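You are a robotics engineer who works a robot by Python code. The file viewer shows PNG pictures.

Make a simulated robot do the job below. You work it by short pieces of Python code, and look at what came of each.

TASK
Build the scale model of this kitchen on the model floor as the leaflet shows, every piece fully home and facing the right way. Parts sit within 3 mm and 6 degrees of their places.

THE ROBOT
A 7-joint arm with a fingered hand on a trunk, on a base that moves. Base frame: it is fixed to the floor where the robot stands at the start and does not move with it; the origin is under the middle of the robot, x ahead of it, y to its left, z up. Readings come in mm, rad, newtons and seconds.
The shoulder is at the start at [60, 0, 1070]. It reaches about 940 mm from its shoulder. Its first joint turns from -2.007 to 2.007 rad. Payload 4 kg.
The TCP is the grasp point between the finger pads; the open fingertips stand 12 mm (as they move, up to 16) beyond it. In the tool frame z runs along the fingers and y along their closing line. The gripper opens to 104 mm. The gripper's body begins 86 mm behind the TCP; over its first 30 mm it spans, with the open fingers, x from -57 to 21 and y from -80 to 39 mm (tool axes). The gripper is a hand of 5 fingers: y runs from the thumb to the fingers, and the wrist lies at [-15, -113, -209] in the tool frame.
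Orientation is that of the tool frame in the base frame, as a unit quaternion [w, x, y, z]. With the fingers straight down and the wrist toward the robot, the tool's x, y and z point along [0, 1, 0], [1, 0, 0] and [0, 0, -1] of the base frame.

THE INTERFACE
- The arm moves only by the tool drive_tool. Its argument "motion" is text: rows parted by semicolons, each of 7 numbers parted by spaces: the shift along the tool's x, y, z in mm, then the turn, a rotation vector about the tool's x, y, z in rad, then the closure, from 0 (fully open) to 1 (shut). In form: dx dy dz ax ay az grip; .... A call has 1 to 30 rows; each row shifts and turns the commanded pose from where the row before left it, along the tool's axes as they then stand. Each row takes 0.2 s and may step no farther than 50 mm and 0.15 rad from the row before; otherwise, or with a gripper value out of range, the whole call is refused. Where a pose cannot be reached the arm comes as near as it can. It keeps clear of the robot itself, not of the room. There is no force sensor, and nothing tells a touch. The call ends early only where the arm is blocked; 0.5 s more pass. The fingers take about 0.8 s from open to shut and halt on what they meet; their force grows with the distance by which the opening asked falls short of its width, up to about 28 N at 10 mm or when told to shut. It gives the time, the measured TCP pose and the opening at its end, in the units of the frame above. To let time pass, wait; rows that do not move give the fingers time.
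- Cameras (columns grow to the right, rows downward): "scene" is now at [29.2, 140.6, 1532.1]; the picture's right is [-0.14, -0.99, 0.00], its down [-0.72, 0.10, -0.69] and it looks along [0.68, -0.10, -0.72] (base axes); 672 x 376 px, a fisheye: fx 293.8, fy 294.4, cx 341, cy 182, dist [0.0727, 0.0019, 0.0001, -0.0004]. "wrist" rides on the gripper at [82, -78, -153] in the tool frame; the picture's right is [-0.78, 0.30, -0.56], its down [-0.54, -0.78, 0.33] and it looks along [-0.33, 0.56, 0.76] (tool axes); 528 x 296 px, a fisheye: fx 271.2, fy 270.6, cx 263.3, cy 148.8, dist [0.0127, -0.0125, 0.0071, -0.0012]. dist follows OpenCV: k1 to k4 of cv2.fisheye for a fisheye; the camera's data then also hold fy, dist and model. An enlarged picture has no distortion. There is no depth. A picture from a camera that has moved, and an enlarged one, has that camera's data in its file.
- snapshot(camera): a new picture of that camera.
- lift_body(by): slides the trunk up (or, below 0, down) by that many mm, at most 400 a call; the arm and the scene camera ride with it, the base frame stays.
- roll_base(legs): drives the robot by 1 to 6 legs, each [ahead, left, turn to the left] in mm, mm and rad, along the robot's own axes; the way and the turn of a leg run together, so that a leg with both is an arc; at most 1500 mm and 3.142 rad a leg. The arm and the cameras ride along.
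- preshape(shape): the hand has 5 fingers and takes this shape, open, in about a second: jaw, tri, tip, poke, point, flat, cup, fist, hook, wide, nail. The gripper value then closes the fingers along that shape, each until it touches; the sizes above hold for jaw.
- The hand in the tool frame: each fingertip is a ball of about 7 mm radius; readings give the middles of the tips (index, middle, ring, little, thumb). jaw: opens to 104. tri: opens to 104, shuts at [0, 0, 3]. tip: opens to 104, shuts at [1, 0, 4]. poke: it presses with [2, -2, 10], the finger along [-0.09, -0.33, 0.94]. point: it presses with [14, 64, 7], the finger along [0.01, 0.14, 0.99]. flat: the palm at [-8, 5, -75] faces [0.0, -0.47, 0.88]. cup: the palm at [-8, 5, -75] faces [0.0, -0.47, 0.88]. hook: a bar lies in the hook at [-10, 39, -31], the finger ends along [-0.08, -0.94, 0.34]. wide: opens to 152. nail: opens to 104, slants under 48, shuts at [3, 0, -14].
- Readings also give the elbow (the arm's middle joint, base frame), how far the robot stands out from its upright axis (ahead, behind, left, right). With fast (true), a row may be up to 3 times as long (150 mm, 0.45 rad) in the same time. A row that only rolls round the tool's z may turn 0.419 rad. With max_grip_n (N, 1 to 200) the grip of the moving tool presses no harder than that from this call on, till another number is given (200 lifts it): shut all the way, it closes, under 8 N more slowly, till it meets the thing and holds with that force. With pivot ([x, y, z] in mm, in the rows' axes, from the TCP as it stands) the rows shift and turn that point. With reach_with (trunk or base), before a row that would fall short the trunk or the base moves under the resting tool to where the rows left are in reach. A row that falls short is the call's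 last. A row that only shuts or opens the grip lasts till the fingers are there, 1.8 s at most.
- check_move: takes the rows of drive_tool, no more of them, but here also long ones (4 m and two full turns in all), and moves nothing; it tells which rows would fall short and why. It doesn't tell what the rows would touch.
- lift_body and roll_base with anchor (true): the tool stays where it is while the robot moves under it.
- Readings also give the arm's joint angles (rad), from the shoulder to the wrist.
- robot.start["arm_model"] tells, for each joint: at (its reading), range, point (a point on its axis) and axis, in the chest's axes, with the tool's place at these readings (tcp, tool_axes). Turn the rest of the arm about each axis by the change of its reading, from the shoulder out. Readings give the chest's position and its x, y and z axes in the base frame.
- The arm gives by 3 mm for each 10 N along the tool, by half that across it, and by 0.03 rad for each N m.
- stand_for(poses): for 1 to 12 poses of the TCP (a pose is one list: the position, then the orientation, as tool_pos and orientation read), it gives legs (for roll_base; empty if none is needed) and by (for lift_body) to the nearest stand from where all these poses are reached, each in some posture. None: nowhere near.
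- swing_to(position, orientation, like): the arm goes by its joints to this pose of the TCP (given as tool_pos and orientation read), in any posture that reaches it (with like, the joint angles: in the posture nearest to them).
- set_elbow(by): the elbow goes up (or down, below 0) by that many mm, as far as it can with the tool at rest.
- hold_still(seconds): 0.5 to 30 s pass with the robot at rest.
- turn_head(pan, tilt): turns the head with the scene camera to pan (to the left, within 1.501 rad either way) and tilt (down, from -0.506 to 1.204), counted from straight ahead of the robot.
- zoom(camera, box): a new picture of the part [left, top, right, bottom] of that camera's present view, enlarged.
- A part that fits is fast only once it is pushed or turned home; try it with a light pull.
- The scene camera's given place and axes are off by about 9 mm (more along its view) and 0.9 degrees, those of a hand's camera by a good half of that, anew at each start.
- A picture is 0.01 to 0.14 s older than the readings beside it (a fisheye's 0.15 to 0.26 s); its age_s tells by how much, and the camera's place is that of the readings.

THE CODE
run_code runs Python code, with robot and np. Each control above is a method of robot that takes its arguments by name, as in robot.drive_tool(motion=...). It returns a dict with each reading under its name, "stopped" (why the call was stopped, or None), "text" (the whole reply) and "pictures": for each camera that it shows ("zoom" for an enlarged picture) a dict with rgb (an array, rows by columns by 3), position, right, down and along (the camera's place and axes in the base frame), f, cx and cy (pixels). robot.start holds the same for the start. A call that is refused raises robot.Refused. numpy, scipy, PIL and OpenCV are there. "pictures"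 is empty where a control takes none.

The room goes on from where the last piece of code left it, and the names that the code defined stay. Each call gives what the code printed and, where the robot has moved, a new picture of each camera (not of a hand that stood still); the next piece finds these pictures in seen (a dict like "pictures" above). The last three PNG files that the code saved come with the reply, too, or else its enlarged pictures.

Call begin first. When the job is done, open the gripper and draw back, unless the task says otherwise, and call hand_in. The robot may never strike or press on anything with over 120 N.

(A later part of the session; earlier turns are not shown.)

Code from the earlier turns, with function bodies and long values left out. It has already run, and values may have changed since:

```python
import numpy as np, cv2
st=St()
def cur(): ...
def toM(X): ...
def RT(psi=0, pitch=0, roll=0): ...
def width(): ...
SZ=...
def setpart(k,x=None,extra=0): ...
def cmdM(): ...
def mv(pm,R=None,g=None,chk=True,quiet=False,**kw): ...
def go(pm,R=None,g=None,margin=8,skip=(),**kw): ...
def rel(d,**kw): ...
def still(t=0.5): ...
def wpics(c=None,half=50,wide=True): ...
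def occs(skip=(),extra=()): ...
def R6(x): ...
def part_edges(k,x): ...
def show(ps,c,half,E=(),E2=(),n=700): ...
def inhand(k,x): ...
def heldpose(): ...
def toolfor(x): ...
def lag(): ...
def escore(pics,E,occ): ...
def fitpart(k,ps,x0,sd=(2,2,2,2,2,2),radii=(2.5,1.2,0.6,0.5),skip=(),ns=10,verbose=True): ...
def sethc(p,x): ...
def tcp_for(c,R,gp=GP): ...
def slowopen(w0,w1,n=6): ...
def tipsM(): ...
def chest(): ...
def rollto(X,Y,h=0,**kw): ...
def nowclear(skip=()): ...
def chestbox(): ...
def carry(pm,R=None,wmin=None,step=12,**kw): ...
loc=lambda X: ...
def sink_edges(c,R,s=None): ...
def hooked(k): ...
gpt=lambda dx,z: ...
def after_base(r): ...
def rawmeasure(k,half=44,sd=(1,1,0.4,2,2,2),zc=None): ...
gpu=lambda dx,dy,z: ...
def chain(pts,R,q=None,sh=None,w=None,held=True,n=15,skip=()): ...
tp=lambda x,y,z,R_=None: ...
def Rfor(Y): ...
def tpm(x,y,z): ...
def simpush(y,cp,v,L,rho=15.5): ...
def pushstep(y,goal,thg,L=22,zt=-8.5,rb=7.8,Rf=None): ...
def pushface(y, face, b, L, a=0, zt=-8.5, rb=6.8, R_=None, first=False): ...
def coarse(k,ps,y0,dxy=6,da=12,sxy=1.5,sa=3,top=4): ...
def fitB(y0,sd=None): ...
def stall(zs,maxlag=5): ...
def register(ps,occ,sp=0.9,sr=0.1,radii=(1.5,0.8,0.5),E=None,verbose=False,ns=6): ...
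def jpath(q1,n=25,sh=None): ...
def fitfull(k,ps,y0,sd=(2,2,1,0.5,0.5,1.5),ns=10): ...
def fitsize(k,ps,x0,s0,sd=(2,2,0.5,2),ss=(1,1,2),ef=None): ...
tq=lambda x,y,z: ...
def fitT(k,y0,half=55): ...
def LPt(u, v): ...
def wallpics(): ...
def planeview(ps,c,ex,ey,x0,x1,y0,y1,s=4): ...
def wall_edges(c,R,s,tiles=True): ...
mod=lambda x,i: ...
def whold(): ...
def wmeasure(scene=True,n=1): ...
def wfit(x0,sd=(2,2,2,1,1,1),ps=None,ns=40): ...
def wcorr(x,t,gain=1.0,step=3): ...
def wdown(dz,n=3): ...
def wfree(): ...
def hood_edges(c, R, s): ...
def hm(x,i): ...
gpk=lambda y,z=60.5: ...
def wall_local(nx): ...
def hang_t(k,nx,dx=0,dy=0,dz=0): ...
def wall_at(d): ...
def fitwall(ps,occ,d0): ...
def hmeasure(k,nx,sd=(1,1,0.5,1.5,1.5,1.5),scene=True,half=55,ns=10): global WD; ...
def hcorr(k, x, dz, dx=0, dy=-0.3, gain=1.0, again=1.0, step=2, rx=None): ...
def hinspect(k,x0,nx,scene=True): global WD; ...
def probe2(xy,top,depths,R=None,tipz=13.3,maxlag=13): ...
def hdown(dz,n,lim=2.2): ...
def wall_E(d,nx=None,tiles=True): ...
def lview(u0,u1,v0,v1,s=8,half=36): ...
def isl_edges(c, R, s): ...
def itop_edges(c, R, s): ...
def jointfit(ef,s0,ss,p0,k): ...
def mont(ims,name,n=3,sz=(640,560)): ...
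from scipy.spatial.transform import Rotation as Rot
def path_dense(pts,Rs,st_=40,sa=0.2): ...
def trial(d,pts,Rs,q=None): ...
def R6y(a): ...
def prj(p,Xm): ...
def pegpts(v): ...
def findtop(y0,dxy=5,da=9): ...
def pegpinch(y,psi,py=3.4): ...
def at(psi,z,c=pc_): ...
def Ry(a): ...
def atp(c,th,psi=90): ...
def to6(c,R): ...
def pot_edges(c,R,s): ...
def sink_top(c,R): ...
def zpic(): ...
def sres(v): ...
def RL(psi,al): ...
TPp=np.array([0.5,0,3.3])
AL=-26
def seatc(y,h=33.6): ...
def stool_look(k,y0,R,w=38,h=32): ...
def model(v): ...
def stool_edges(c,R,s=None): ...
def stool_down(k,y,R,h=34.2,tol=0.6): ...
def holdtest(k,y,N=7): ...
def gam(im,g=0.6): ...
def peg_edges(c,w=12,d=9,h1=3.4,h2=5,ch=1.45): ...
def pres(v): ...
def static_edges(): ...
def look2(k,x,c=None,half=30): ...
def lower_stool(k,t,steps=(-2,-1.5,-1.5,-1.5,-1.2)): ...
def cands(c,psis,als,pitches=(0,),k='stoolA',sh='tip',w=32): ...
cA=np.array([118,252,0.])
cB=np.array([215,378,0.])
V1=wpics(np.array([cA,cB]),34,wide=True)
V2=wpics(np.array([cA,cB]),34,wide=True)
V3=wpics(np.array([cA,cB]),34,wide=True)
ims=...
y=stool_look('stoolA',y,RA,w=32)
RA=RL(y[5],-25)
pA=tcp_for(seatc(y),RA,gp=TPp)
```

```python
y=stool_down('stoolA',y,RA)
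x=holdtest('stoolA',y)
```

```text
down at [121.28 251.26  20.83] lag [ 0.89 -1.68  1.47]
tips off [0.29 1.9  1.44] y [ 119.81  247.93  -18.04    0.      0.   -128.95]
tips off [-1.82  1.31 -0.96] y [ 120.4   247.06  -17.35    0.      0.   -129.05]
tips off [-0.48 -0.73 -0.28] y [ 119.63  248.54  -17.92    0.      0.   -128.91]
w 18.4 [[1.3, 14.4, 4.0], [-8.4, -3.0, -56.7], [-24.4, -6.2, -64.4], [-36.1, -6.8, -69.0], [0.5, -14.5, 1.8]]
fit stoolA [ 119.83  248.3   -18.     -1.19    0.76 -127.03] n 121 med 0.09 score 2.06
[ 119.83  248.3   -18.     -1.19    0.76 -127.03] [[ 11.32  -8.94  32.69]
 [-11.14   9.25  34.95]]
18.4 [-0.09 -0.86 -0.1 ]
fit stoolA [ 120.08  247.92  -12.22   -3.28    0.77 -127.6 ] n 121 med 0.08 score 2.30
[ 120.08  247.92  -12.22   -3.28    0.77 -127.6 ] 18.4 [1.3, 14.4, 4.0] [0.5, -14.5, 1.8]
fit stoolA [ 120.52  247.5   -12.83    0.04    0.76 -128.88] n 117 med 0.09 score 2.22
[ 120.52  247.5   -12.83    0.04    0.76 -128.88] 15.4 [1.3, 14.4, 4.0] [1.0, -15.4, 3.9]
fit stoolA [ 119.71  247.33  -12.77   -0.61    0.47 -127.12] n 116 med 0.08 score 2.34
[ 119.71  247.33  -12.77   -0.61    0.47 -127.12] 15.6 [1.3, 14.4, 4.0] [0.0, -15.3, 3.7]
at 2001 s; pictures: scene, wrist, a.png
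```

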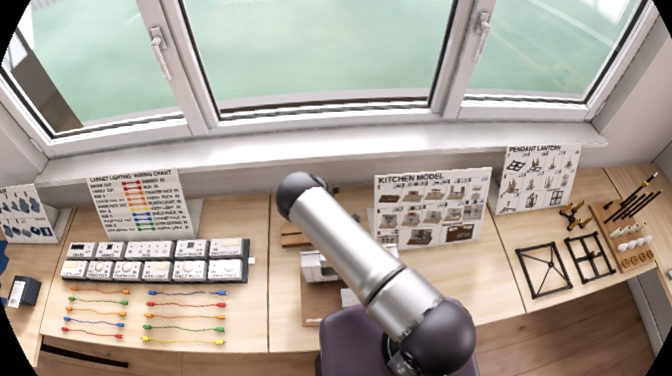

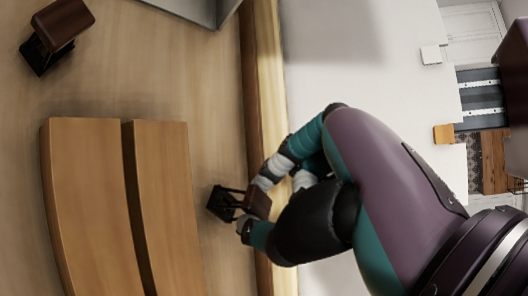

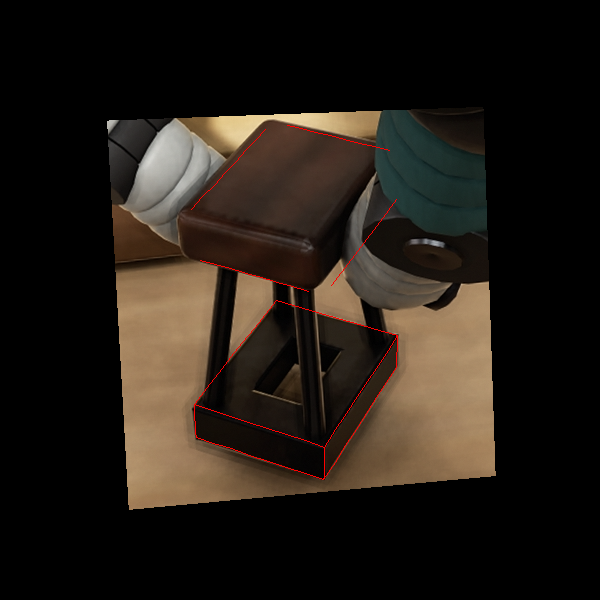

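```python
def refit(k,x,ns=30):
    ps=wpics(x[:3]+[0,0,18],34,wide=False); best=None
    for rx in (-6,-3,0,3,6):
        for ry in (-3,0,3):
            xx=fitpart(k,ps,x+np.array([0,0,0,rx,ry,0]),sd=(1,1,1,2,2,2),ns=3,verbose=False,radii=(1.5,0.8,0.5))
            sc=escore(ps,part_edges(k,xx),())[0]
            if best is None or sc>best[0]: best=(sc,xx)
    xx=best[1]; sethc(ps[0],xx); inhand(k,xx)
    refit.I=show(ps,xx[:3]+[0,0,18],30,part_edges(k,xx),n=700)
    print(xx,'score %.2f'%best[0],'tips in part',((tipsM()[[0,4]]-xx[:3])@R6(xx)).round(1).tolist(),width())
    return xx
for i in range(3):
    x=refit('stoolA',x)
    if i<2: still(5)
gam(refit.I).save('a.png')
```

```text
[ 119.69  247.42  -12.63   -3.16    0.4  -127.49] score 2.43 tips in part [[-2.1, 13.0, 34.0], [-1.6, -16.7, 33.1]] 15.6
[ 120.13  247.2   -12.25   -2.69    0.46 -129.6 ] score 2.49 tips in part [[-1.4, 13.6, 34.1], [-1.6, -17.2, 34.0]] 17.5
[ 119.88  246.76  -12.34   -2.31    0.04 -128.17] score 2.42 tips in part [[-1.2, 13.7, 34.1], [-2.2, -17.0, 34.2]] 16.8
at 2011 s; pictures: scene, wrist, a.png
```

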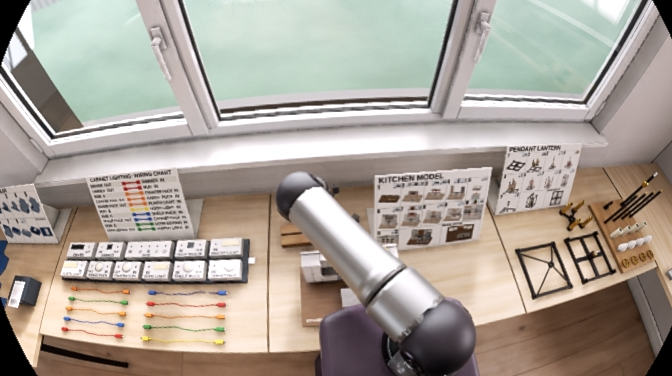

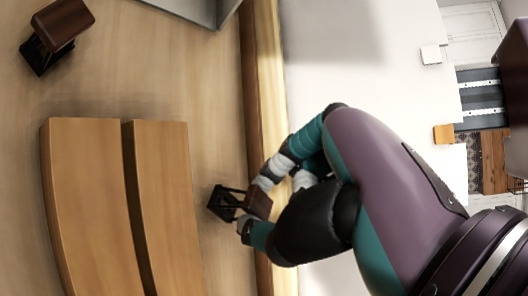

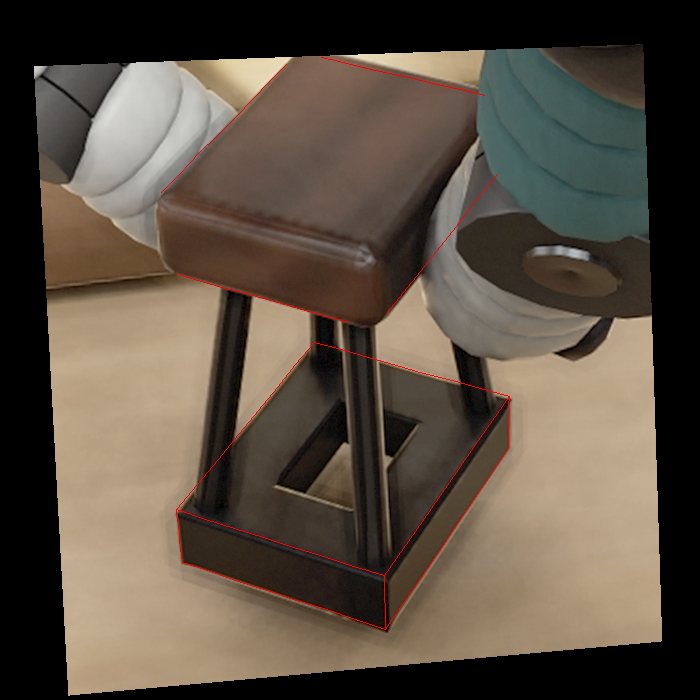

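```python
pA=cmdM().copy()
Rp=RL(-100,-25)
p_end,R_end=toolfor(np.array([560,110,-18+10,0,0,-100.]))
pts=[pA+[0,10,100],[150,270,250],[380,250,260],[540,130,240],p_end+[0,0,90],p_end]; Rl=[RA,RA,Rp,Rp,R_end,R_end]
chain(pts,Rl,skip=('table',),w=20)
for p_,R_ in zip(pts,Rl): carry(p_,R_,wmin=10,step=22)
x=refit('stoolA',heldpose()); gam(refit.I).save('a.png')
```

```text
[150. 270. 250.] e 0.000 [(48.5, 'curl', 'wall'), (51.1, 'fing', 'wall'), (57.7, 'fing', 'hood')] held (51.8, 'wall') q [-0.64  1.16 -0.63  1.33  0.39  1.57  2.05]
[380. 250. 260.] e 0.000 [(91.9, 'thumb', 'leaflet'), (98.3, 'cam', 'leaflet'), (99.2, 'fing', 'wall')] held (72.3, 'wall') q [-0.47  1.08 -0.75  1.64  0.03  1.04  1.46]
[540. 130. 240.] e 0.000 [(92.4, 'cam', 'leaflet'), (112.5, 'thumb', 'leaflet'), (116.8, 'thumb', 'wall')] held (97.3, 'wall') q [-0.15  1.09 -0.81  1.89 -0.05  0.59  1.24]
[558.64 114.09 119.21] e 0.000 [(63.4, 'cam', 'leaflet'), (145.3, 'cam', 'strut2'), (146.6, 'wrist', 'leaflet')] held (143.3, 'leaflet') q [-0.07  1.43 -0.71  1.75  0.02  0.44  1.38]
[558.64 114.09  29.21] e 0.000 [(17.9, 'cam', 'leaflet'), (101.1, 'wrist', 'leaflet'), (103.7, 'thumb', 'leaflet')] held (108.6, 'standplate') q [-0.04  1.66 -0.66  1.55  0.07  0.43  1.47]
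at [122.  259.5 126.1] err [ 0.2 -0.6  1.2] rot [ 0.  -0.2 -0.1] w 16.8 q [-0.64  1.44 -0.55  1.19  0.5   1.44  2.12]
at [149.6 269.8 250.4] err [-0.4 -0.2  0.4] rot [ 0.  -0.1  0.1] w 16.8 q [-0.65  1.17 -0.63  1.33  0.39  1.56  2.05]
at [378.8 248.9 262.3] err [-1.2 -1.1  2.3] rot [-0.2  0.  -0. ] w 16.7 q [-0.48  1.09 -0.77  1.65  0.05  1.04  1.45]
at [539.1 128.4 242.1] err [-0.9 -1.6  2.1] rot [-0.2  0.1  0.1] w 17.5 q [-0.16  1.1  -0.82  1.9  -0.02  0.58  1.22]
at [560.3 111.4 120.2] err [ 1.7 -2.7  1. ] rot [-0.2 -0.2 -0.1] w 17.5 q [-0.08  1.45 -0.73  1.75  0.07  0.43  1.34]
at [559.1 113.1  31.4] err [ 0.4 -1.   2.2] rot [-0.2 -0.2 -0.1] w 17.5 q [-0.05  1.68 -0.68  1.55  0.13  0.43  1.43]
[ 561.1   108.31   -6.28   -0.82    1.16 -100.04] score 2.10 tips in part [[-3.2, 12.0, 34.9], [-4.0, -18.6, 35.4]] 17.5
at 2023 s; pictures: scene, wrist, a.png
```

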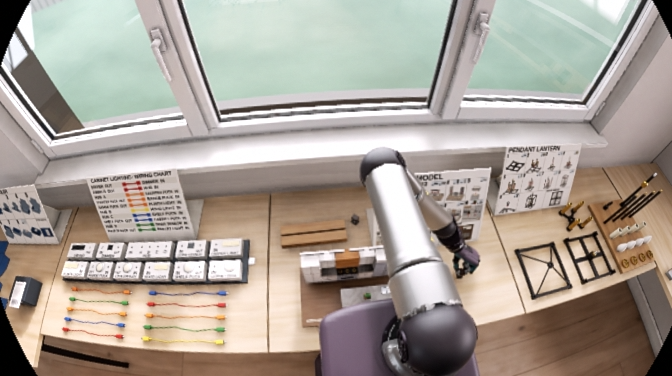

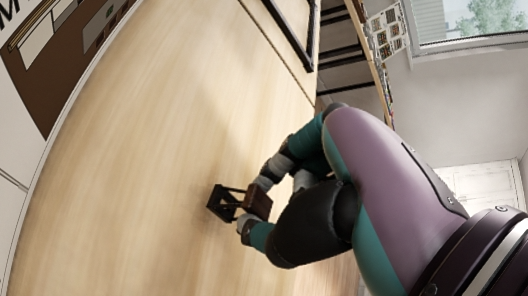

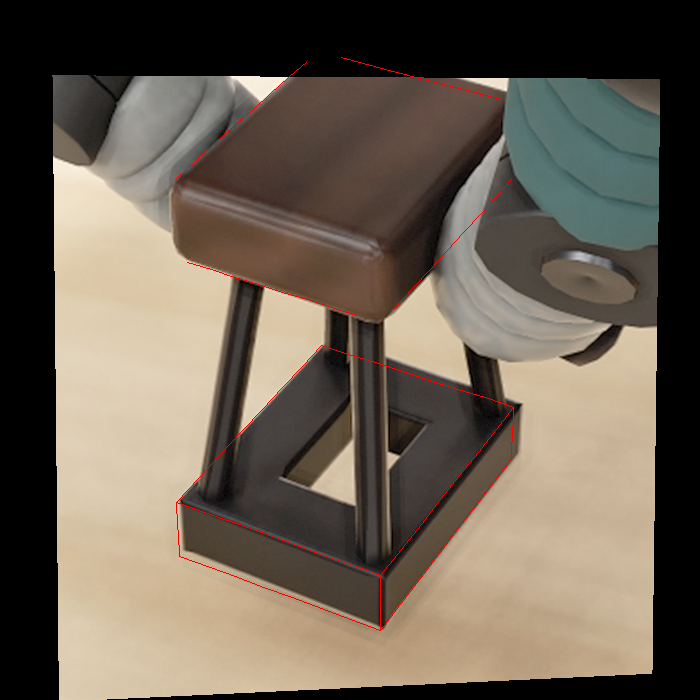

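```python
rel([0,-15,0],step=8,quiet=True)
def setdown(k,zt=-18):
    x=heldpose(); l0=lag()[2]
    rel([0,0,zt+4-x[2]],step=3,quiet=True); still()
    for i in range(8):
        rel([0,0,-1.2],quiet=True,chk=False,step=2); still(0.5)
        z=toM(cur()[0])[2]; l=lag()[2]; print('z %.1f lag %.1f'%(z,l),end=' | ')
        if i>=2 and l>2.0: break
    print()
    return heldpose()
x=setdown('stoolA'); print(x)
x=refit('stoolA',x+np.array([0,0,1.5,0,0,0])); gam(refit.I).save('a.png')
```

```text
z 22.4 lag 2.1 | z 22.4 lag 3.3 | z 20.6 lag 2.7 | 
[ 561.1    93.31  -17.6    -0.82    1.16 -100.04]
[561.63  93.63 -16.57  -0.12  -0.3  -99.84] score 2.58 tips in part [[0.1, 12.5, 34.3], [-0.6, -17.4, 33.9]] 17.1
at 2029 s; pictures: scene, wrist, a.png
```

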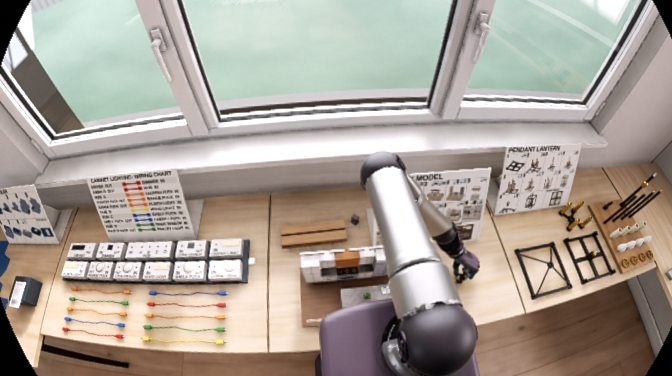

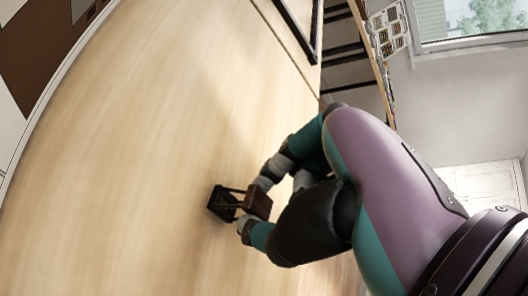

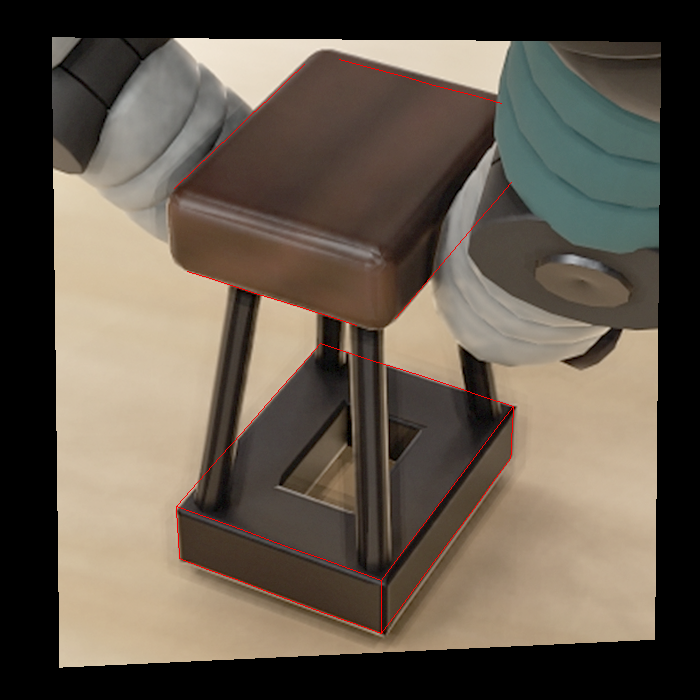

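```python
rel([0,0,-1.3],quiet=True,chk=False,step=2); still(); print(toM(cur()[0]),lag())
slowopen(16,32,n=6); st.hold=None
rel([0,-5,32],step=6,quiet=True); still()
ps=wpics(np.array([561,93,0.]),34,wide=False)
y=fitpart('stoolA',ps,coarse('stoolA',ps,np.array([561,93.5,-18,0,0,-100.]),dxy=3,da=6),sd=(2,2,0.02,0,0,2)); setpart('stoolA',[*y[:3],y[5],*SZ['stoolA']]); yA=y.copy()
show(ps,y[:3]+[0,0,18],30,part_edges('stoolA',y),n=600).save('a.png')
yB=coarse('stoolB',V1[-1:],np.array([214,376,-18,0,0,-45.]),dxy=5,da=9); yB=fitpart('stoolB',V1[-1:],yB,sd=(2,2,0.02,0,0,2)); setpart('stoolB',[*yB[:3],yB[5],*SZ['stoolB']])
q0=np.array([-0.48,1.09,-0.77,1.65,0.05,1.04,1.45])
for al in (-15,-26,-35):
  for dpsi in (0,):
    RB=RL(yB[5]+dpsi,al); pB=tcp_for(seatc(yB),RB,gp=TPp); print(al)
    chain([[380,250,260],[190,330,270],pB+[-25,0,130],pB+[-10,0,60],pB+[0,0,30],pB],[Rp,RB,RB,RB,RB,RB],q=q0,held=False,skip=('stoolB','table'),w=32)
```

```text
[560.18  97.08  18.33] [ 1.54 -2.01  1.74]
fit stoolA [560.06  94.77 -18.     0.     0.   -99.8 ] n 143 med 0.14 score 2.54
fit stoolB [217.1  375.54 -18.     0.     0.   -43.78] n 127 med 0.08 score 2.71
-15
[190. 330. 270.] e 0.000 [(55.0, 'fing', 'leaflet'), (83.4, 'curl', 'leaflet'), (86.3, 'palm', 'leaflet')] held None q [-0.95  0.97 -0.73  1.79 -0.21  0.54  1.33]
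[191.84 375.8  148.92] e 0.000 [(25.9, 'palm', 'leaflet'), (27.8, 'curl', 'leaflet'), (43.8, 'fing', 'leaflet')] held None q [-0.81  1.31 -0.64  1.51 -0.15  0.47  1.4 ]
[206.84 375.8   78.92] e 0.000 [(21.2, 'palm', 'leaflet'), (25.3, 'curl', 'leaflet'), (57.8, 'thumb', 'holder')] held None q [-0.77  1.49 -0.63  1.41 -0.13  0.41  1.46]
[216.84 375.8   48.92] e 0.000 [(27.4, 'palm', 'leaflet'), (32.9, 'thumb', 'holder'), (35.7, 'curl', 'leaflet')] held None q [-0.75  1.57 -0.63  1.36 -0.12  0.39  1.48]
[216.84 375.8   18.92] e 0.000 [(11.8, 'thumb', 'holder'), (34.8, 'palm', 'leaflet'), (36.9, 'fing', 'standplate')] held None q [-0.74  1.65 -0.62  1.28 -0.11  0.39  1.51]
-26
[190. 330. 270.] e 0.000 [(54.0, 'fing', 'leaflet'), (80.1, 'palm', 'leaflet'), (81.0, 'curl', 'leaflet')] held None q [-0.93  1.04 -0.7   1.65 -0.25  0.76  1.27]
[191.38 376.23 148.79] e 0.000 [(38.8, 'curl', 'leaflet'), (39.1, 'palm', 'leaflet'), (48.2, 'fing', 'leaflet')] held None q [-0.79  1.37 -0.62  1.35 -0.19  0.72  1.34]
[206.38 376.23  78.79] e 0.000 [(36.6, 'palm', 'leaflet'), (38.5, 'curl', 'leaflet'), (57.9, 'thumb', 'holder')] held None q [-0.74  1.54 -0.6   1.24 -0.18  0.68  1.39]
[216.38 376.23  48.79] e 0.000 [(32.9, 'thumb', 'holder'), (43.1, 'palm', 'leaflet'), (47.1, 'curl', 'leaflet')] held None q [-0.72  1.61 -0.6   1.19 -0.18  0.66  1.41]
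[216.38 376.23  18.79] e 0.000 [(10.4, 'thumb', 'holder'), (36.9, 'fing', 'standplate'), (46.9, 'curl', 'holder')] held None q [-0.7   1.69 -0.6   1.1  -0.17  0.67  1.44]
-35
[190. 330. 270.] e 0.000 [(52.3, 'fing', 'leaflet'), (74.3, 'palm', 'leaflet'), (78.4, 'curl', 'leaflet')] held None q [-0.9   1.11 -0.67  1.53 -0.27  0.94  1.21]
[191.03 376.57 148.59] e 0.000 [(48.1, 'curl', 'leaflet'), (50.1, 'palm', 'leaflet'), (50.3, 'fing', 'leaflet')] held None q [-0.76  1.44 -0.6   1.2  -0.23  0.93  1.27]
[206.03 376.57  78.59] e 0.000 [(49.7, 'curl', 'leaflet'), (50.1, 'palm', 'leaflet'), (53.9, 'cam', 'sill')] held None q [-0.71  1.6  -0.59  1.08 -0.21  0.89  1.32]
[216.03 376.57  48.59] e 0.000 [(32.9, 'thumb', 'holder'), (54.4, 'curl', 'leaflet'), (56.9, 'palm', 'leaflet')] held None q [-0.69  1.68 -0.59  1.02 -0.21  0.88  1.34]
[216.03 376.57  18.59] e 0.000 [(8.9, 'thumb', 'holder'), (37.0, 'fing', 'standplate'), (43.8, 'curl', 'holder')] held None q [-0.66  1.76 -0.58  0.92 -0.21  0.9   1.36]
at 2034 s; pictures: scene, wrist, a.png
```

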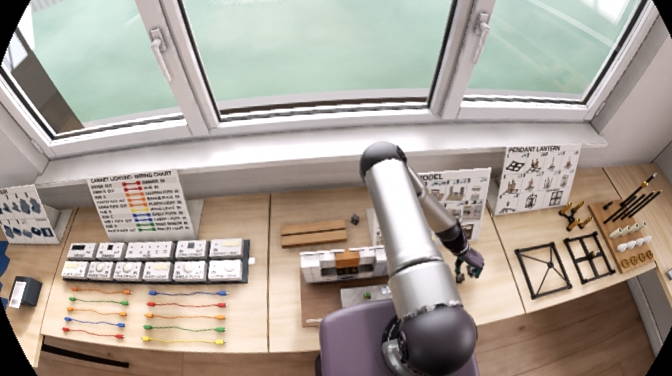

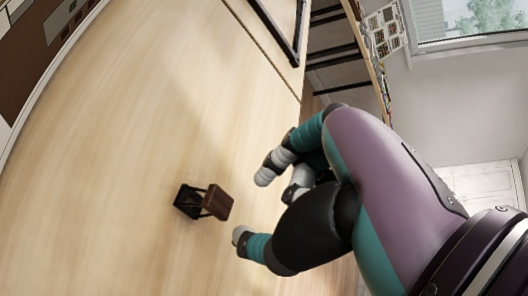

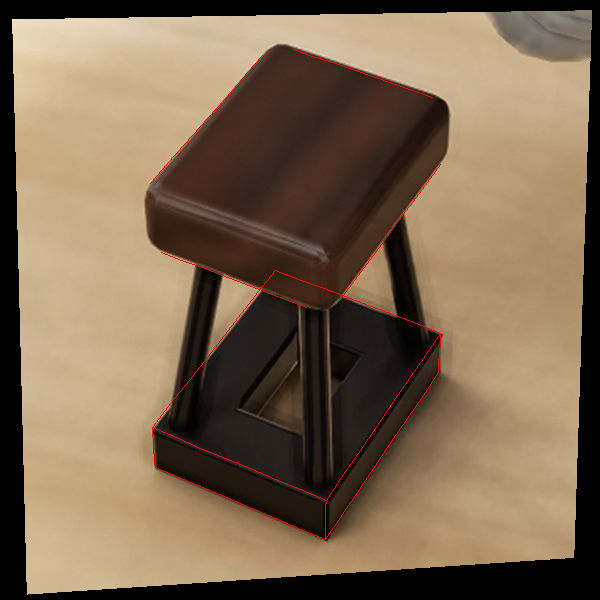

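```python
RB=RL(yB[5],-26); pB=tcp_for(seatc(yB),RB,gp=TPp)
for p_,R_ in [([555,100,130],Rp),([540,130,240],Rp),([380,250,270],Rp),([190,330,275],RB),(pB+[-25,0,130],RB),(pB+[-10,0,60],RB)]:
    go(p_,R_,step=30,margin=15)
y=stool_look('stoolB',yB,RB,w=32); print(y,nowclear(skip=('stoolB','table')))
```

```text
at [555.9 100.4 131.5] err [0.9 0.4 1.5] rot [-0.2  0.1 -0.3] w 32.2 q [-0.04  1.41 -0.7   1.79  0.04  0.39  1.32]
at [541.  128.2 242.1] err [ 1.  -1.8  2.1] rot [-0.2  0.1 -0.3] w 32.2 q [-0.15  1.13 -0.81  1.88 -0.02  0.58  1.23]
at [379.5 249.9 270.7] err [-0.5 -0.1  0.7] rot [-0.2 -0.  -0.3] w 32.2 q [-0.48  1.09 -0.77  1.64  0.06  1.04  1.45]
at [190.3 330.8 276.3] err [0.3 0.8 1.3] rot [-0.2 -0.1 -0. ] w 32.2 q [-0.93  1.03 -0.7   1.65 -0.24  0.77  1.26]
at [192.4 375.8 148.8] err [ 1.1 -0.4  0. ] rot [-0.2  0.  -0.1] w 32.2 q [-0.79  1.37 -0.63  1.36 -0.18  0.72  1.32]
at [207.9 374.9  82.4] err [ 1.5 -1.3  3.6] rot [-0.2 -0.1 -0. ] w 32.2 q [-0.75  1.54 -0.61  1.25 -0.16  0.67  1.38]
at [215.6 373.5  52.9] err [-0.8 -2.7  2.1] rot [-0.2 -0.1 -0. ] w 32.2 q [-0.73  1.61 -0.61  1.2  -0.16  0.65  1.4 ]
fit stoolB [216.09 376.36 -18.02   0.     0.   -43.56] n 144 med 0.10 score 2.06
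[216.09 376.36 -18.02   0.     0.   -43.56] [(35.8, 'thumb', 'holder'), (44.6, 'palm', 'leaflet'), (48.0, 'curl', 'leaflet')]
at 2047 s; pictures: scene, wrist, a.png
```

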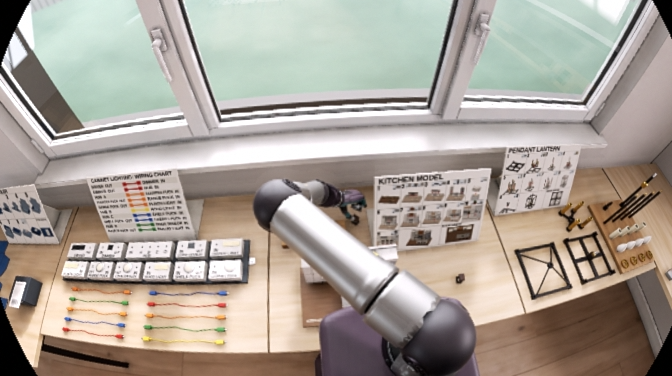

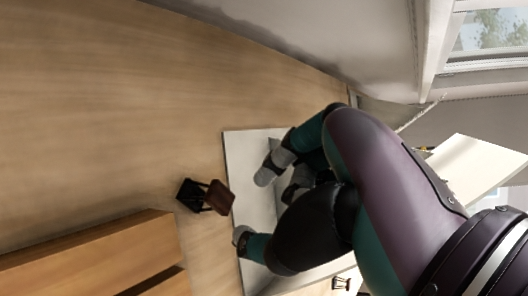

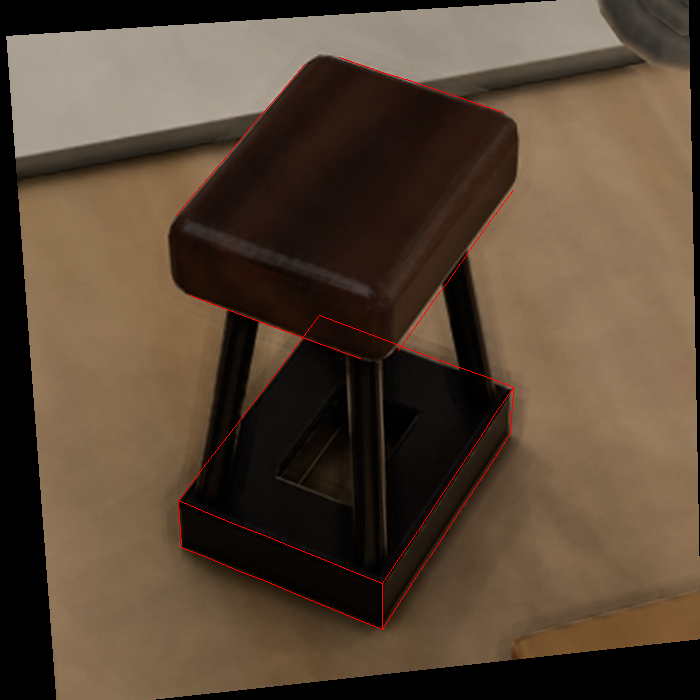

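```python
y=stool_down('stoolB',y,RB)
x=holdtest('stoolB',y)
x=refit('stoolB',x); gam(refit.I).save('a.png')
```

```text
down at [213.08 376.55  19.23] lag [-0.29 -2.24 -0.09]
tips off [-4.01 -2.61 -1.43] y [217.72 377.93 -16.87   0.     0.   -43.39]
tips off [1.55 1.69 0.62] y [217.36 376.1  -17.12   0.     0.   -43.71]
tips off [0.69 0.02 1.15] y [217.08 376.2  -18.04   0.     0.   -43.46]
tips off [ 0.04  1.08 -0.14] y [217.65 376.   -17.66   0.     0.   -43.32]
w 15.5 [[0.2, 13.7, 4.6], [-8.2, -3.2, -57.8], [-24.6, -5.8, -64.8], [-36.8, -6.0, -70.4], [0.1, -17.2, 3.0]]
fit stoolB [215.49 375.85 -17.    -0.96   0.56 -43.46] n 122 med 0.10 score 1.97
[215.49 375.85 -17.    -0.96   0.56 -43.46] [[ 12.2   11.1   32.42]
 [ -9.64 -10.77  33.9 ]]
15.5 [ 0.18 -1.94  0.01]
fit stoolB [215.28 375.12 -11.29  -0.78   0.26 -43.48] n 117 med 0.09 score 2.27
[215.28 375.12 -11.29  -0.78   0.26 -43.48] 15.5 [0.2, 13.7, 4.6] [0.1, -17.2, 3.0]
fit stoolB [215.44 375.08 -11.54  -0.68   0.25 -43.51] n 119 med 0.08 score 2.35
[215.44 375.08 -11.54  -0.68   0.25 -43.51] 15.5 [0.2, 13.7, 4.6] [0.1, -17.2, 3.0]
fit stoolB [215.86 374.82 -11.6   -0.17   0.04 -41.66] n 116 med 0.09 score 2.44
[215.86 374.82 -11.6   -0.17   0.04 -41.66] 13.9 [0.2, 13.7, 4.6] [0.1, -17.2, 3.0]
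[215.76 374.82 -11.47   0.19   0.05 -41.66] score 2.39 tips in part [[0.1, 15.5, 32.1], [-1.7, -15.4, 33.7]] 13.9
at 2068 s; pictures: scene, wrist, a.png
```

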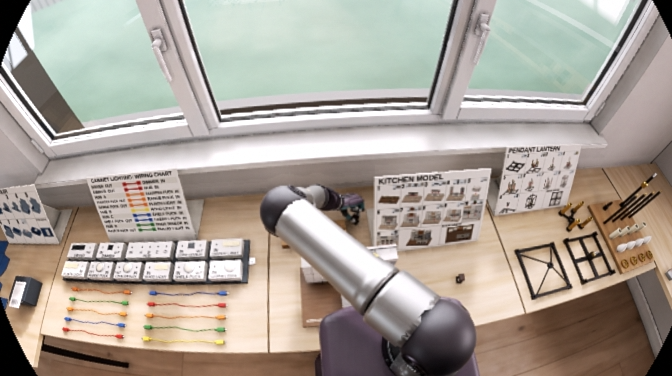

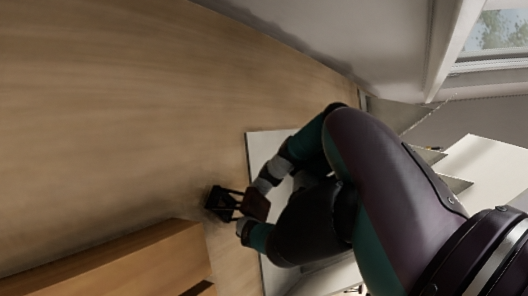

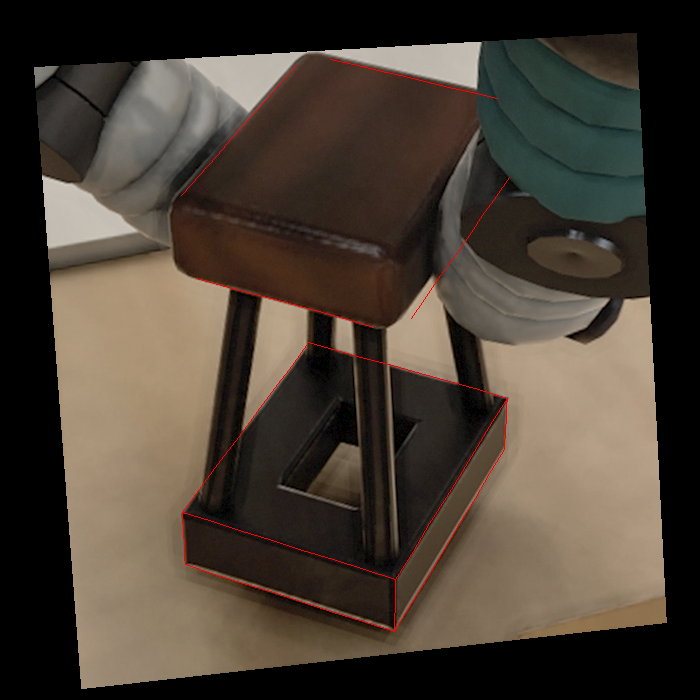

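```python
pB=cmdM().copy()
p_end,R_end=toolfor(np.array([565,15,-18+10,0,0,-100.]))
pts=[pB+[-6,0,50],pB+[-25,0,125],[190,330,275],[380,250,270],[540,130,240],p_end+[0,0,100],p_end]; Rl=[RB,RB,RB,Rp,Rp,R_end,R_end]
chain(pts,Rl,skip=('table',),w=20)
for p_,R_ in zip(pts,Rl): carry(p_,R_,wmin=9,step=22)
x=refit('stoolB',heldpose()); gam(refit.I).save('a.png')
```

```text
[189.96 379.6  150.02] e 0.000 [(37.9, 'palm', 'leaflet'), (39.9, 'curl', 'leaflet'), (61.3, 'cam', 'sill')] held (40.3, 'holder') q [-0.79  1.38 -0.63  1.34 -0.17  0.73  1.32]
[190. 330. 275.] e 0.000 [(40.1, 'curl', 'leaflet'), (40.6, 'palm', 'leaflet'), (50.9, 'fing', 'leaflet')] held (58.2, 'leaflet') q [-0.94  1.03 -0.71  1.65 -0.23  0.76  1.25]
[380. 250. 270.] e 0.000 [(60.2, 'fing', 'leaflet'), (85.0, 'curl', 'leaflet'), (86.2, 'palm', 'leaflet')] held (57.8, 'leaflet') q [-0.49  1.08 -0.79  1.65  0.06  1.05  1.43]
[540. 130. 240.] e 0.000 [(98.6, 'cam', 'leaflet'), (117.7, 'thumb', 'leaflet'), (123.7, 'thumb', 'wall')] held (101.2, 'wall') q [-0.16  1.11 -0.82  1.89 -0.    0.58  1.21]
[568.77  18.21 128.48] e 0.000 [(114.9, 'thumb', 'stoolA'), (118.2, 'fing', 'stoolA'), (118.8, 'cam', 'leaflet')] held (88.2, 'stoolA') q [ 0.05  1.41 -0.71  1.95  0.05  0.2   1.25]
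[568.77  18.21  28.48] e 0.000 [(45.6, 'thumb', 'stoolA'), (61.6, 'fing', 'stoolA'), (63.4, 'curl', 'stoolA')] held (51.4, 'stoolA') q [ 0.07  1.69 -0.64  1.73  0.13  0.2   1.35]
at [209.9 378.9  75.4] err [ 0.9 -0.7  0.4] rot [-0.2 -0.2 -0. ] w 13.9 q [-0.74  1.55 -0.62  1.24 -0.16  0.67  1.37]
at [189.5 378.5 150.3] err [-0.5 -1.1  0.3] rot [-0.2 -0.2 -0. ] w 15.2 q [-0.79  1.38 -0.63  1.34 -0.17  0.73  1.31]
at [191.  329.2 275.4] err [ 1.  -0.8  0.4] rot [-0.2 -0.2 -0. ] w 15.4 q [-0.93  1.03 -0.7   1.65 -0.24  0.76  1.26]
at [380.5 248.5 270.6] err [ 0.5 -1.5  0.6] rot [-0.3 -0.2 -0.1] w 17.8 q [-0.49  1.08 -0.79  1.65  0.05  1.05  1.43]
at [539.7 130.6 241.4] err [-0.3  0.6  1.4] rot [ 0.  -0.2 -0.1] w 16.6 q [-0.17  1.11 -0.83  1.89 -0.    0.58  1.21]
at [568.1  15.7 129.6] err [-0.7 -2.5  1.2] rot [-0.2  0.  -0.2] w 16.6 q [ 0.05  1.41 -0.71  1.95  0.07  0.2   1.23]
at [569.1  16.2  28.7] err [ 0.4 -2.   0.3] rot [-0.2  0.  -0.3] w 16.6 q [ 0.07  1.69 -0.65  1.73  0.15  0.2   1.32]
[ 566.48   16.1    -8.06   -1.9    -0.28 -101.96] score 1.71 tips in part [[0.5, 15.8, 33.0], [0.9, -15.3, 34.9]] 16.6
at 2083 s; pictures: scene, wrist, a.png
```

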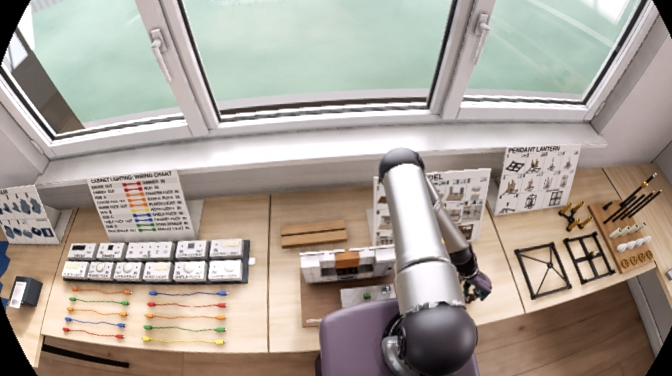

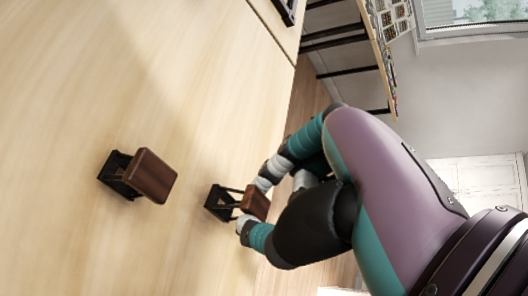

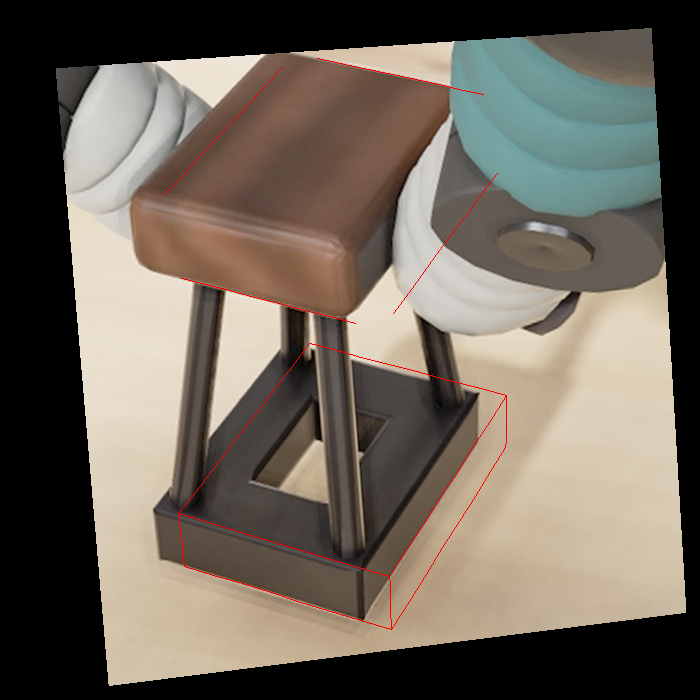

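```python
x=refit('stoolB',x+np.array([2.5,0,0,0,0,0]))
z0=cmdM()[2]
mv(np.r_[cmdM()[:2],22],R_end,quiet=True,step=3,chk=False); still()
for z in (20.5,19.3,18.2,17.2):
    mv(np.r_[cmdM()[:2],z],R_end,quiet=True,step=2,chk=False); still(); print(toM(cur()[0])[2],lag()[2])
    if toM(cur()[0])[2]<18.4 or (z<19 and lag()[2]>2): break
x=refit('stoolB',heldpose())
slowopen(16,32,n=6); st.hold=None
rel([0,0,32],step=6,quiet=True); still()
ps=wpics(np.r_[x[:2],0.],34,wide=False)
y=fitpart('stoolB',ps,coarse('stoolB',ps,np.r_[x[:2],-18,0,0,x[5]],dxy=4,da=6),sd=(2,2,0.02,0,0,2)); setpart('stoolB',[*y[:3],y[5],*SZ['stoolB']]); yB=y.copy()
show(ps,y[:3]+[0,0,18],30,part_edges('stoolB',y),n=600).save('a.png')
```

```text
[ 569.48   14.11   -9.67   -2.44    0.25 -102.52] score 2.82 tips in part [[-1.2, 12.1, 34.6], [-0.6, -19.0, 36.2]] 16.6
20.230000000000018 -0.2699999999999818
18.829999999999927 -0.4700000000000273
19.230000000000018 1.0299999999999727
18.42999999999995 1.2299999999999045
[ 569.5    15.69  -17.77   -0.49    0.41 -101.5 ] score 2.71 tips in part [[1.0, 11.8, 31.9], [-0.9, -18.1, 34.3]] 16.9
fit stoolB [ 568.     15.29  -17.99    0.      0.   -102.08] n 145 med 0.13 score 2.55
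at 2094 s; pictures: scene, wrist, a.png
```

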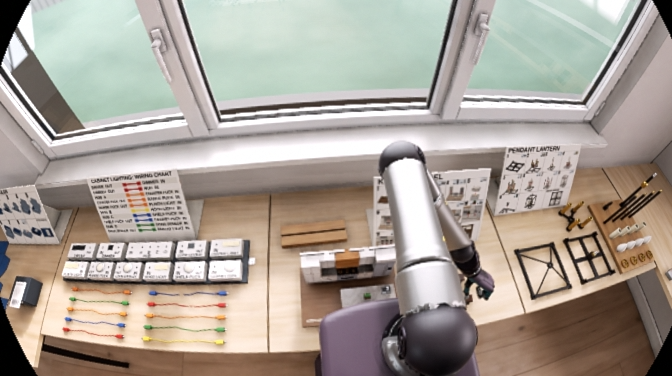

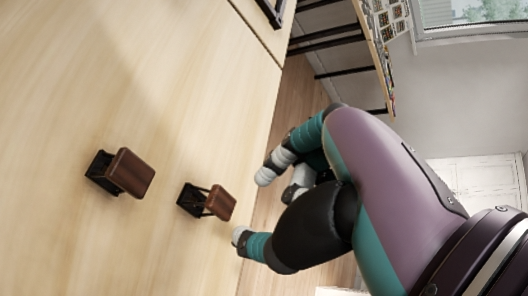

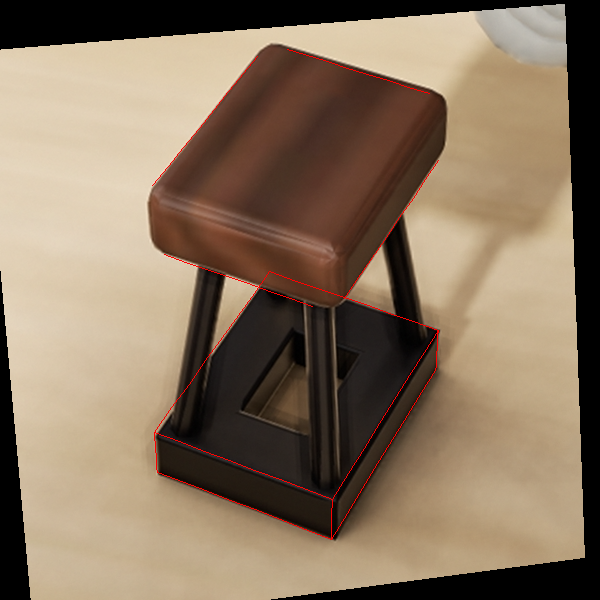

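```python
go([565,30,130],Rp,quiet=True); go([540,130,260],Rp,quiet=True)
rollto(250,-380,0); rollto(380,-487,0)
print(toM(cur()[0]), st.r['joint angles'])
go([520,60,420],RL(-40,-10))
after_base(robot.lift_body(by=-250))
go([520,70,360],RT(0,0,0))
after_base(robot.lift_body(by=-200))
print(nowclear(), st.r['joint angles'])
```

```text
base [ 249.62 -379.46   -0.41] chest [ 251.88 -376.74  532.33] tcp [543.31 -57.88 257.53] w 29.9
base [ 382.65 -484.75   -0.24] chest [ 381.59 -484.06  533.43] tcp [ 674.58 -164.37  258.53] w 29.9
[ 674.58 -164.37  258.53] [-0.171, 1.072, -0.848, 1.888, -0.012, 0.616, 1.189]
at [519.3  59.6 421.9] err [-0.7 -0.4  1.9] rot [-0.1  0.  -0.1] w 29.9 q [-0.49  0.54 -0.76  1.83 -0.25  0.43  0.73]
base [ 381.04 -486.19    0.16] chest [ 384.4  -486.76  286.33] tcp [519.33  56.99 171.63] w 29.9
at [520.6  70.9 358. ] err [ 0.6  0.9 -2. ] rot [ 0.1 -0.1  0. ] w 29.9 q [ 0.2   0.2  -0.21  1.55  0.38  0.82 -0.57]
base [ 381.04 -486.19    0.16] chest [ 383.83 -485.78   85.23] tcp [521.29  70.84 158.63] w 29.9
[(130.0, 'fing', 'stoolA'), (134.9, 'thumb', 'stoolA'), (134.9, 'thumb', 'stoolB')] [0.175, 0.199, -0.236, 1.546, 0.386, 0.827, -0.572]
at 2110 s; pictures: scene, wrist
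```

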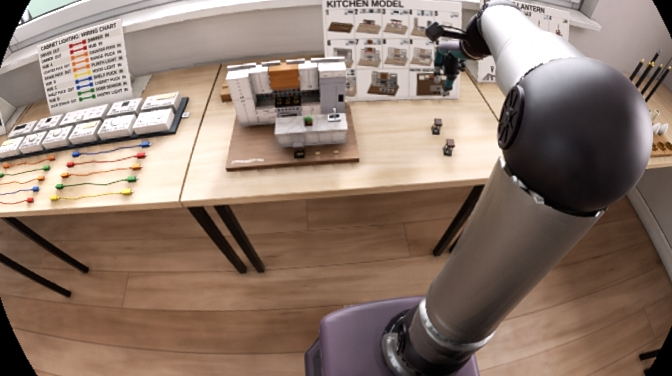

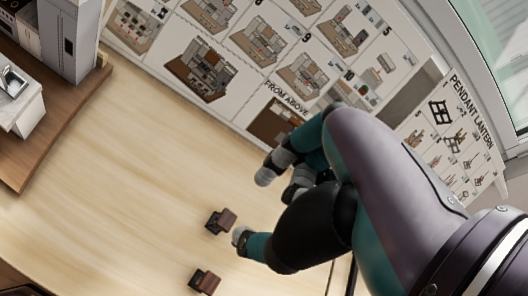

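```python
stool_edges.sil=('tB','tL','bF','bR')
Rs_=RL(90,AL)
for k,yy,X in (('stoolB',yB,230),('stoolA',yA,275)):
    Rk=RL(yy[5]+90,AL); pk_=tcp_for(seatc(yy),Rk,gp=TPp); pe=tcp_for(np.array([X,21.8,34.3]),Rs_,gp=TPp)
    print(k)
    chain([pk_+[0,0,80],pk_,pk_+[0,0,40],[500,40,60],[440,0,56],[X,0,56],pe+[0,0,14],pe],[Rk,Rk,Rk,RL(45,AL),Rs_,Rs_,Rs_,Rs_],held=False,skip=(k,'table'),w=33)
```

```text
stoolB
[567.03  15.5   18.79] e 0.000 [(24.8, 'fing', 'stoolA'), (54.5, 'curl', 'stoolA'), (61.8, 'palm', 'stoolA')] held None q [-0.2   0.25 -0.48  2.   -0.8   0.32  0.52]
[567.03  15.5   58.79] e 0.000 [(32.2, 'fing', 'stoolA'), (62.7, 'curl', 'stoolA'), (73.8, 'palm', 'stoolA')] held None q [-0.16  0.17 -0.43  1.94 -0.69  0.43  0.36]
[500.  40.  60.] e 0.000 [(43.4, 'fing', 'stoolA'), (68.9, 'thumb', 'stoolA'), (80.6, 'curl', 'stoolA')] held None q [ 0.63  0.17  0.26  1.93  0.83  0.55 -1.95]
[440.   0.  56.] e 0.000 [(72.7, 'thumb', 'stoolA'), (77.7, 'fing', 'stoolA'), (93.9, 'fing', 'floor')] held None q [ 0.73  0.25  0.33  1.85  0.79  1.1  -2.53]
[230.   0.  56.] e 0.000 [(12.0, 'fing', 'stoolC'), (29.9, 'fing', 'itop2'), (30.4, 'thumb', 'itop2')] held None q [ 0.38  0.17  0.55  1.97  0.84  0.69 -2.16]
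[230.    20.8   51.49] e 0.000 [(5.6, 'fing', 'stoolC'), (9.8, 'fing', 'itop2'), (10.0, 'thumb', 'itop2')] held None q [ 0.36  0.24  0.54  1.91  0.8   0.67 -2.14]
[230.    20.8   37.49] e 0.000 [(-2.0, 'fing', 'stoolC'), (6.8, 'curl', 'cacplant'), (14.2, 'curl', 'cactus')] held None q [ 0.36  0.26  0.55  1.93  0.81  0.64 -2.18]
stoolA
[559.08  94.94  18.79] e 0.000 [(28.7, 'thumb', 'stoolB'), (70.2, 'curl', 'stoolB'), (80.4, 'fing', 'stoolB')] held None q [-0.34  0.49 -0.67  1.75 -0.22  0.32  0.04]
[559.08  94.94  58.79] e 0.000 [(33.7, 'thumb', 'stoolB'), (77.2, 'curl', 'stoolB'), (80.8, 'fing', 'stoolB')] held None q [-0.34  0.42 -0.66  1.7  -0.23  0.42  0.  ]
[500.  40.  60.] e 0.000 [(38.4, 'thumb', 'stoolB'), (71.4, 'fing', 'stoolB'), (83.6, 'curl', 'stoolB')] held None q [ 0.64  0.17  0.26  1.93  0.83  0.55 -1.95]
[440.   0.  56.] e 0.000 [(51.0, 'thumb', 'stoolB'), (86.4, 'fing', 'stoolB'), (93.9, 'fing', 'floor')] held None q [ 0.74  0.25  0.33  1.85  0.79  1.1  -2.53]
[275.   0.  56.] e 0.000 [(29.9, 'fing', 'itop2'), (30.4, 'thumb', 'itop2'), (40.0, 'curl', 'tap')] held None q [ 0.47  0.16  0.51  1.97  0.86  0.79 -2.27]
[275.    20.8   51.49] e 0.000 [(9.8, 'fing', 'itop2'), (10.0, 'thumb', 'itop2'), (19.5, 'curl', 'tap')] held None q [ 0.45  0.23  0.5   1.92  0.82  0.77 -2.25]
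[275.    20.8   37.49] e 0.000 [(14.9, 'thumb', 'itop2'), (15.0, 'fing', 'itop2'), (15.6, 'curl', 'itop2')] held None q [ 0.45  0.25  0.51  1.93  0.84  0.73 -2.28]
at 2110 s; pictures: none, as the robot has not moved
```

```python
def RL2(psi,al=AL,th=4): return RT(psi,0,0)@Rot.from_euler('x',-th,degrees=True).as_matrix()@Rot.from_euler('y',al,degrees=True).as_matrix()
Rk=RL2(yB[5]+90); pk_=tcp_for(seatc(yB),Rk,gp=TPp)
go(pk_+[0,0,100],Rk,step=30)
y=stool_look('stoolB',yB,Rk,w=38); print(y,tipsM()[[0,4]])
```

```text
at [565.9  17.5 119.3] err [-1.1  2.2  0.5] rot [ 0.1  0.  -0. ] w 29.9 q [-0.12  0.06 -0.36  1.89 -0.67  0.52  0.3 ]
at [565.9  15.4  50.2] err [-1.   0.1 -0.6] rot [-0.1  0.2  0. ] w 35.1 q [-0.15  0.16 -0.41  2.   -0.9   0.35  0.6 ]
fit stoolB [ 568.7    16.55  -18.01    0.      0.   -101.19] n 147 med 0.10 score 3.02
[ 568.7    16.55  -18.01    0.      0.   -101.19] [[572.68  40.62  48.45]
 [561.3  -11.24  44.99]]
at 2115 s; pictures: scene, wrist, a.png
```

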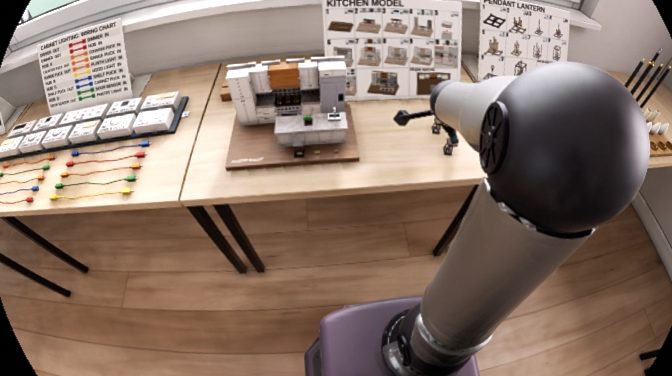

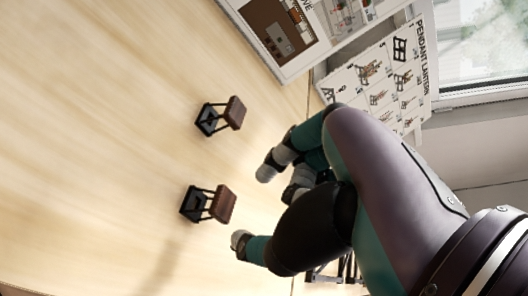

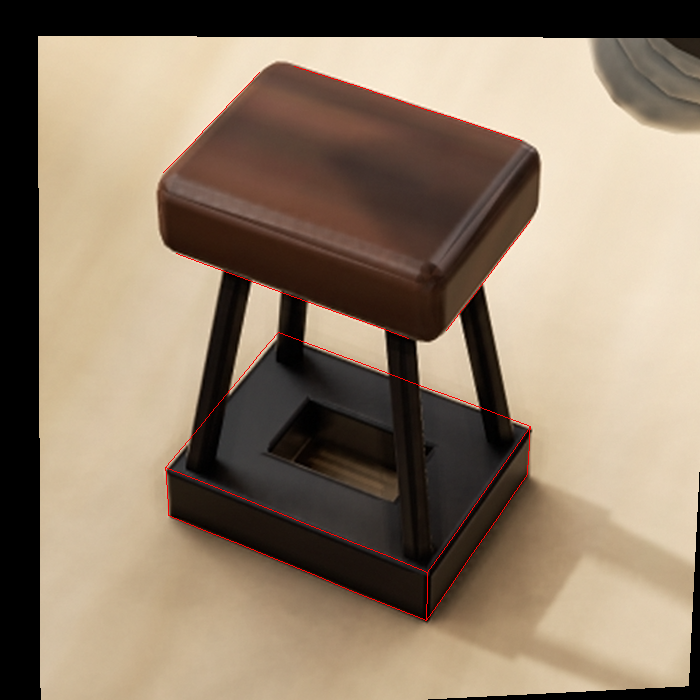

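```python
Rk=RL2(y[5]+90)
y=stool_down('stoolB',y,Rk,h=34.6)
x=holdtest('stoolB',y)
x=refit('stoolB',x); gam(refit.I).save('a.png')
```

```text
down at [568.18  18.82  19.83] lag [-1.76  2.04  0.08]
tips off [ 2.47  1.2  -1.01] y [ 567.24   16.73  -17.37    0.      0.   -101.36]
tips off [ 0.73 -0.92  0.12] y [ 567.04   16.97  -18.      0.      0.   -100.89]
tips off [ 0.75  1.51 -2.2 ] y [ 566.55   15.49  -16.08    0.      0.   -101.22]
tips off [-2.15 -2.51  0.49] y [ 568.6    17.46  -16.77    0.      0.   -100.8 ]
w 22.0 [[0.2, 18.0, 4.0], [-8.1, -2.9, -56.5], [-25.5, -6.2, -64.0], [-35.5, -6.9, -68.9], [0.1, -18.2, 3.4]]
fit stoolB [ 566.22   19.62  -15.64   -0.14    1.09 -101.39] n 126 med 0.05 score 2.78
[ 566.22   19.62  -15.64   -0.14    1.09 -101.39] [[  5.87  17.36  35.16]
 [ -1.36 -18.07  33.4 ]]
22.1 [-0.52  0.36 -1.65]
fit stoolB [ 567.81   17.52  -10.26    0.17    0.41 -100.85] n 127 med 0.10 score 2.66
[ 567.81   17.52  -10.26    0.17    0.41 -100.85] 22.1 [0.2, 18.0, 4.0] [0.1, -18.2, 3.4]
fit stoolB [ 567.74   17.55  -10.41    0.16    0.43 -100.85] n 126 med 0.10 score 2.66
[ 567.74   17.55  -10.41    0.16    0.43 -100.85] 22.1 [0.2, 18.0, 4.0] [0.1, -18.2, 3.4]
fit stoolB [ 567.79   17.55  -10.43    0.16    0.45 -100.84] n 126 med 0.10 score 2.71
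[ 567.79   17.55  -10.43    0.16    0.45 -100.84] 22.1 [0.2, 18.0, 4.0] [0.1, -18.2, 3.4]
[ 569.57   18.29  -11.78   -1.09    0.13 -100.63] score 2.76 tips in part [[-17.3, -0.5, 35.7], [18.8, -1.1, 34.0]] 22.1
at 2136 s; pictures: scene, wrist, a.png
```

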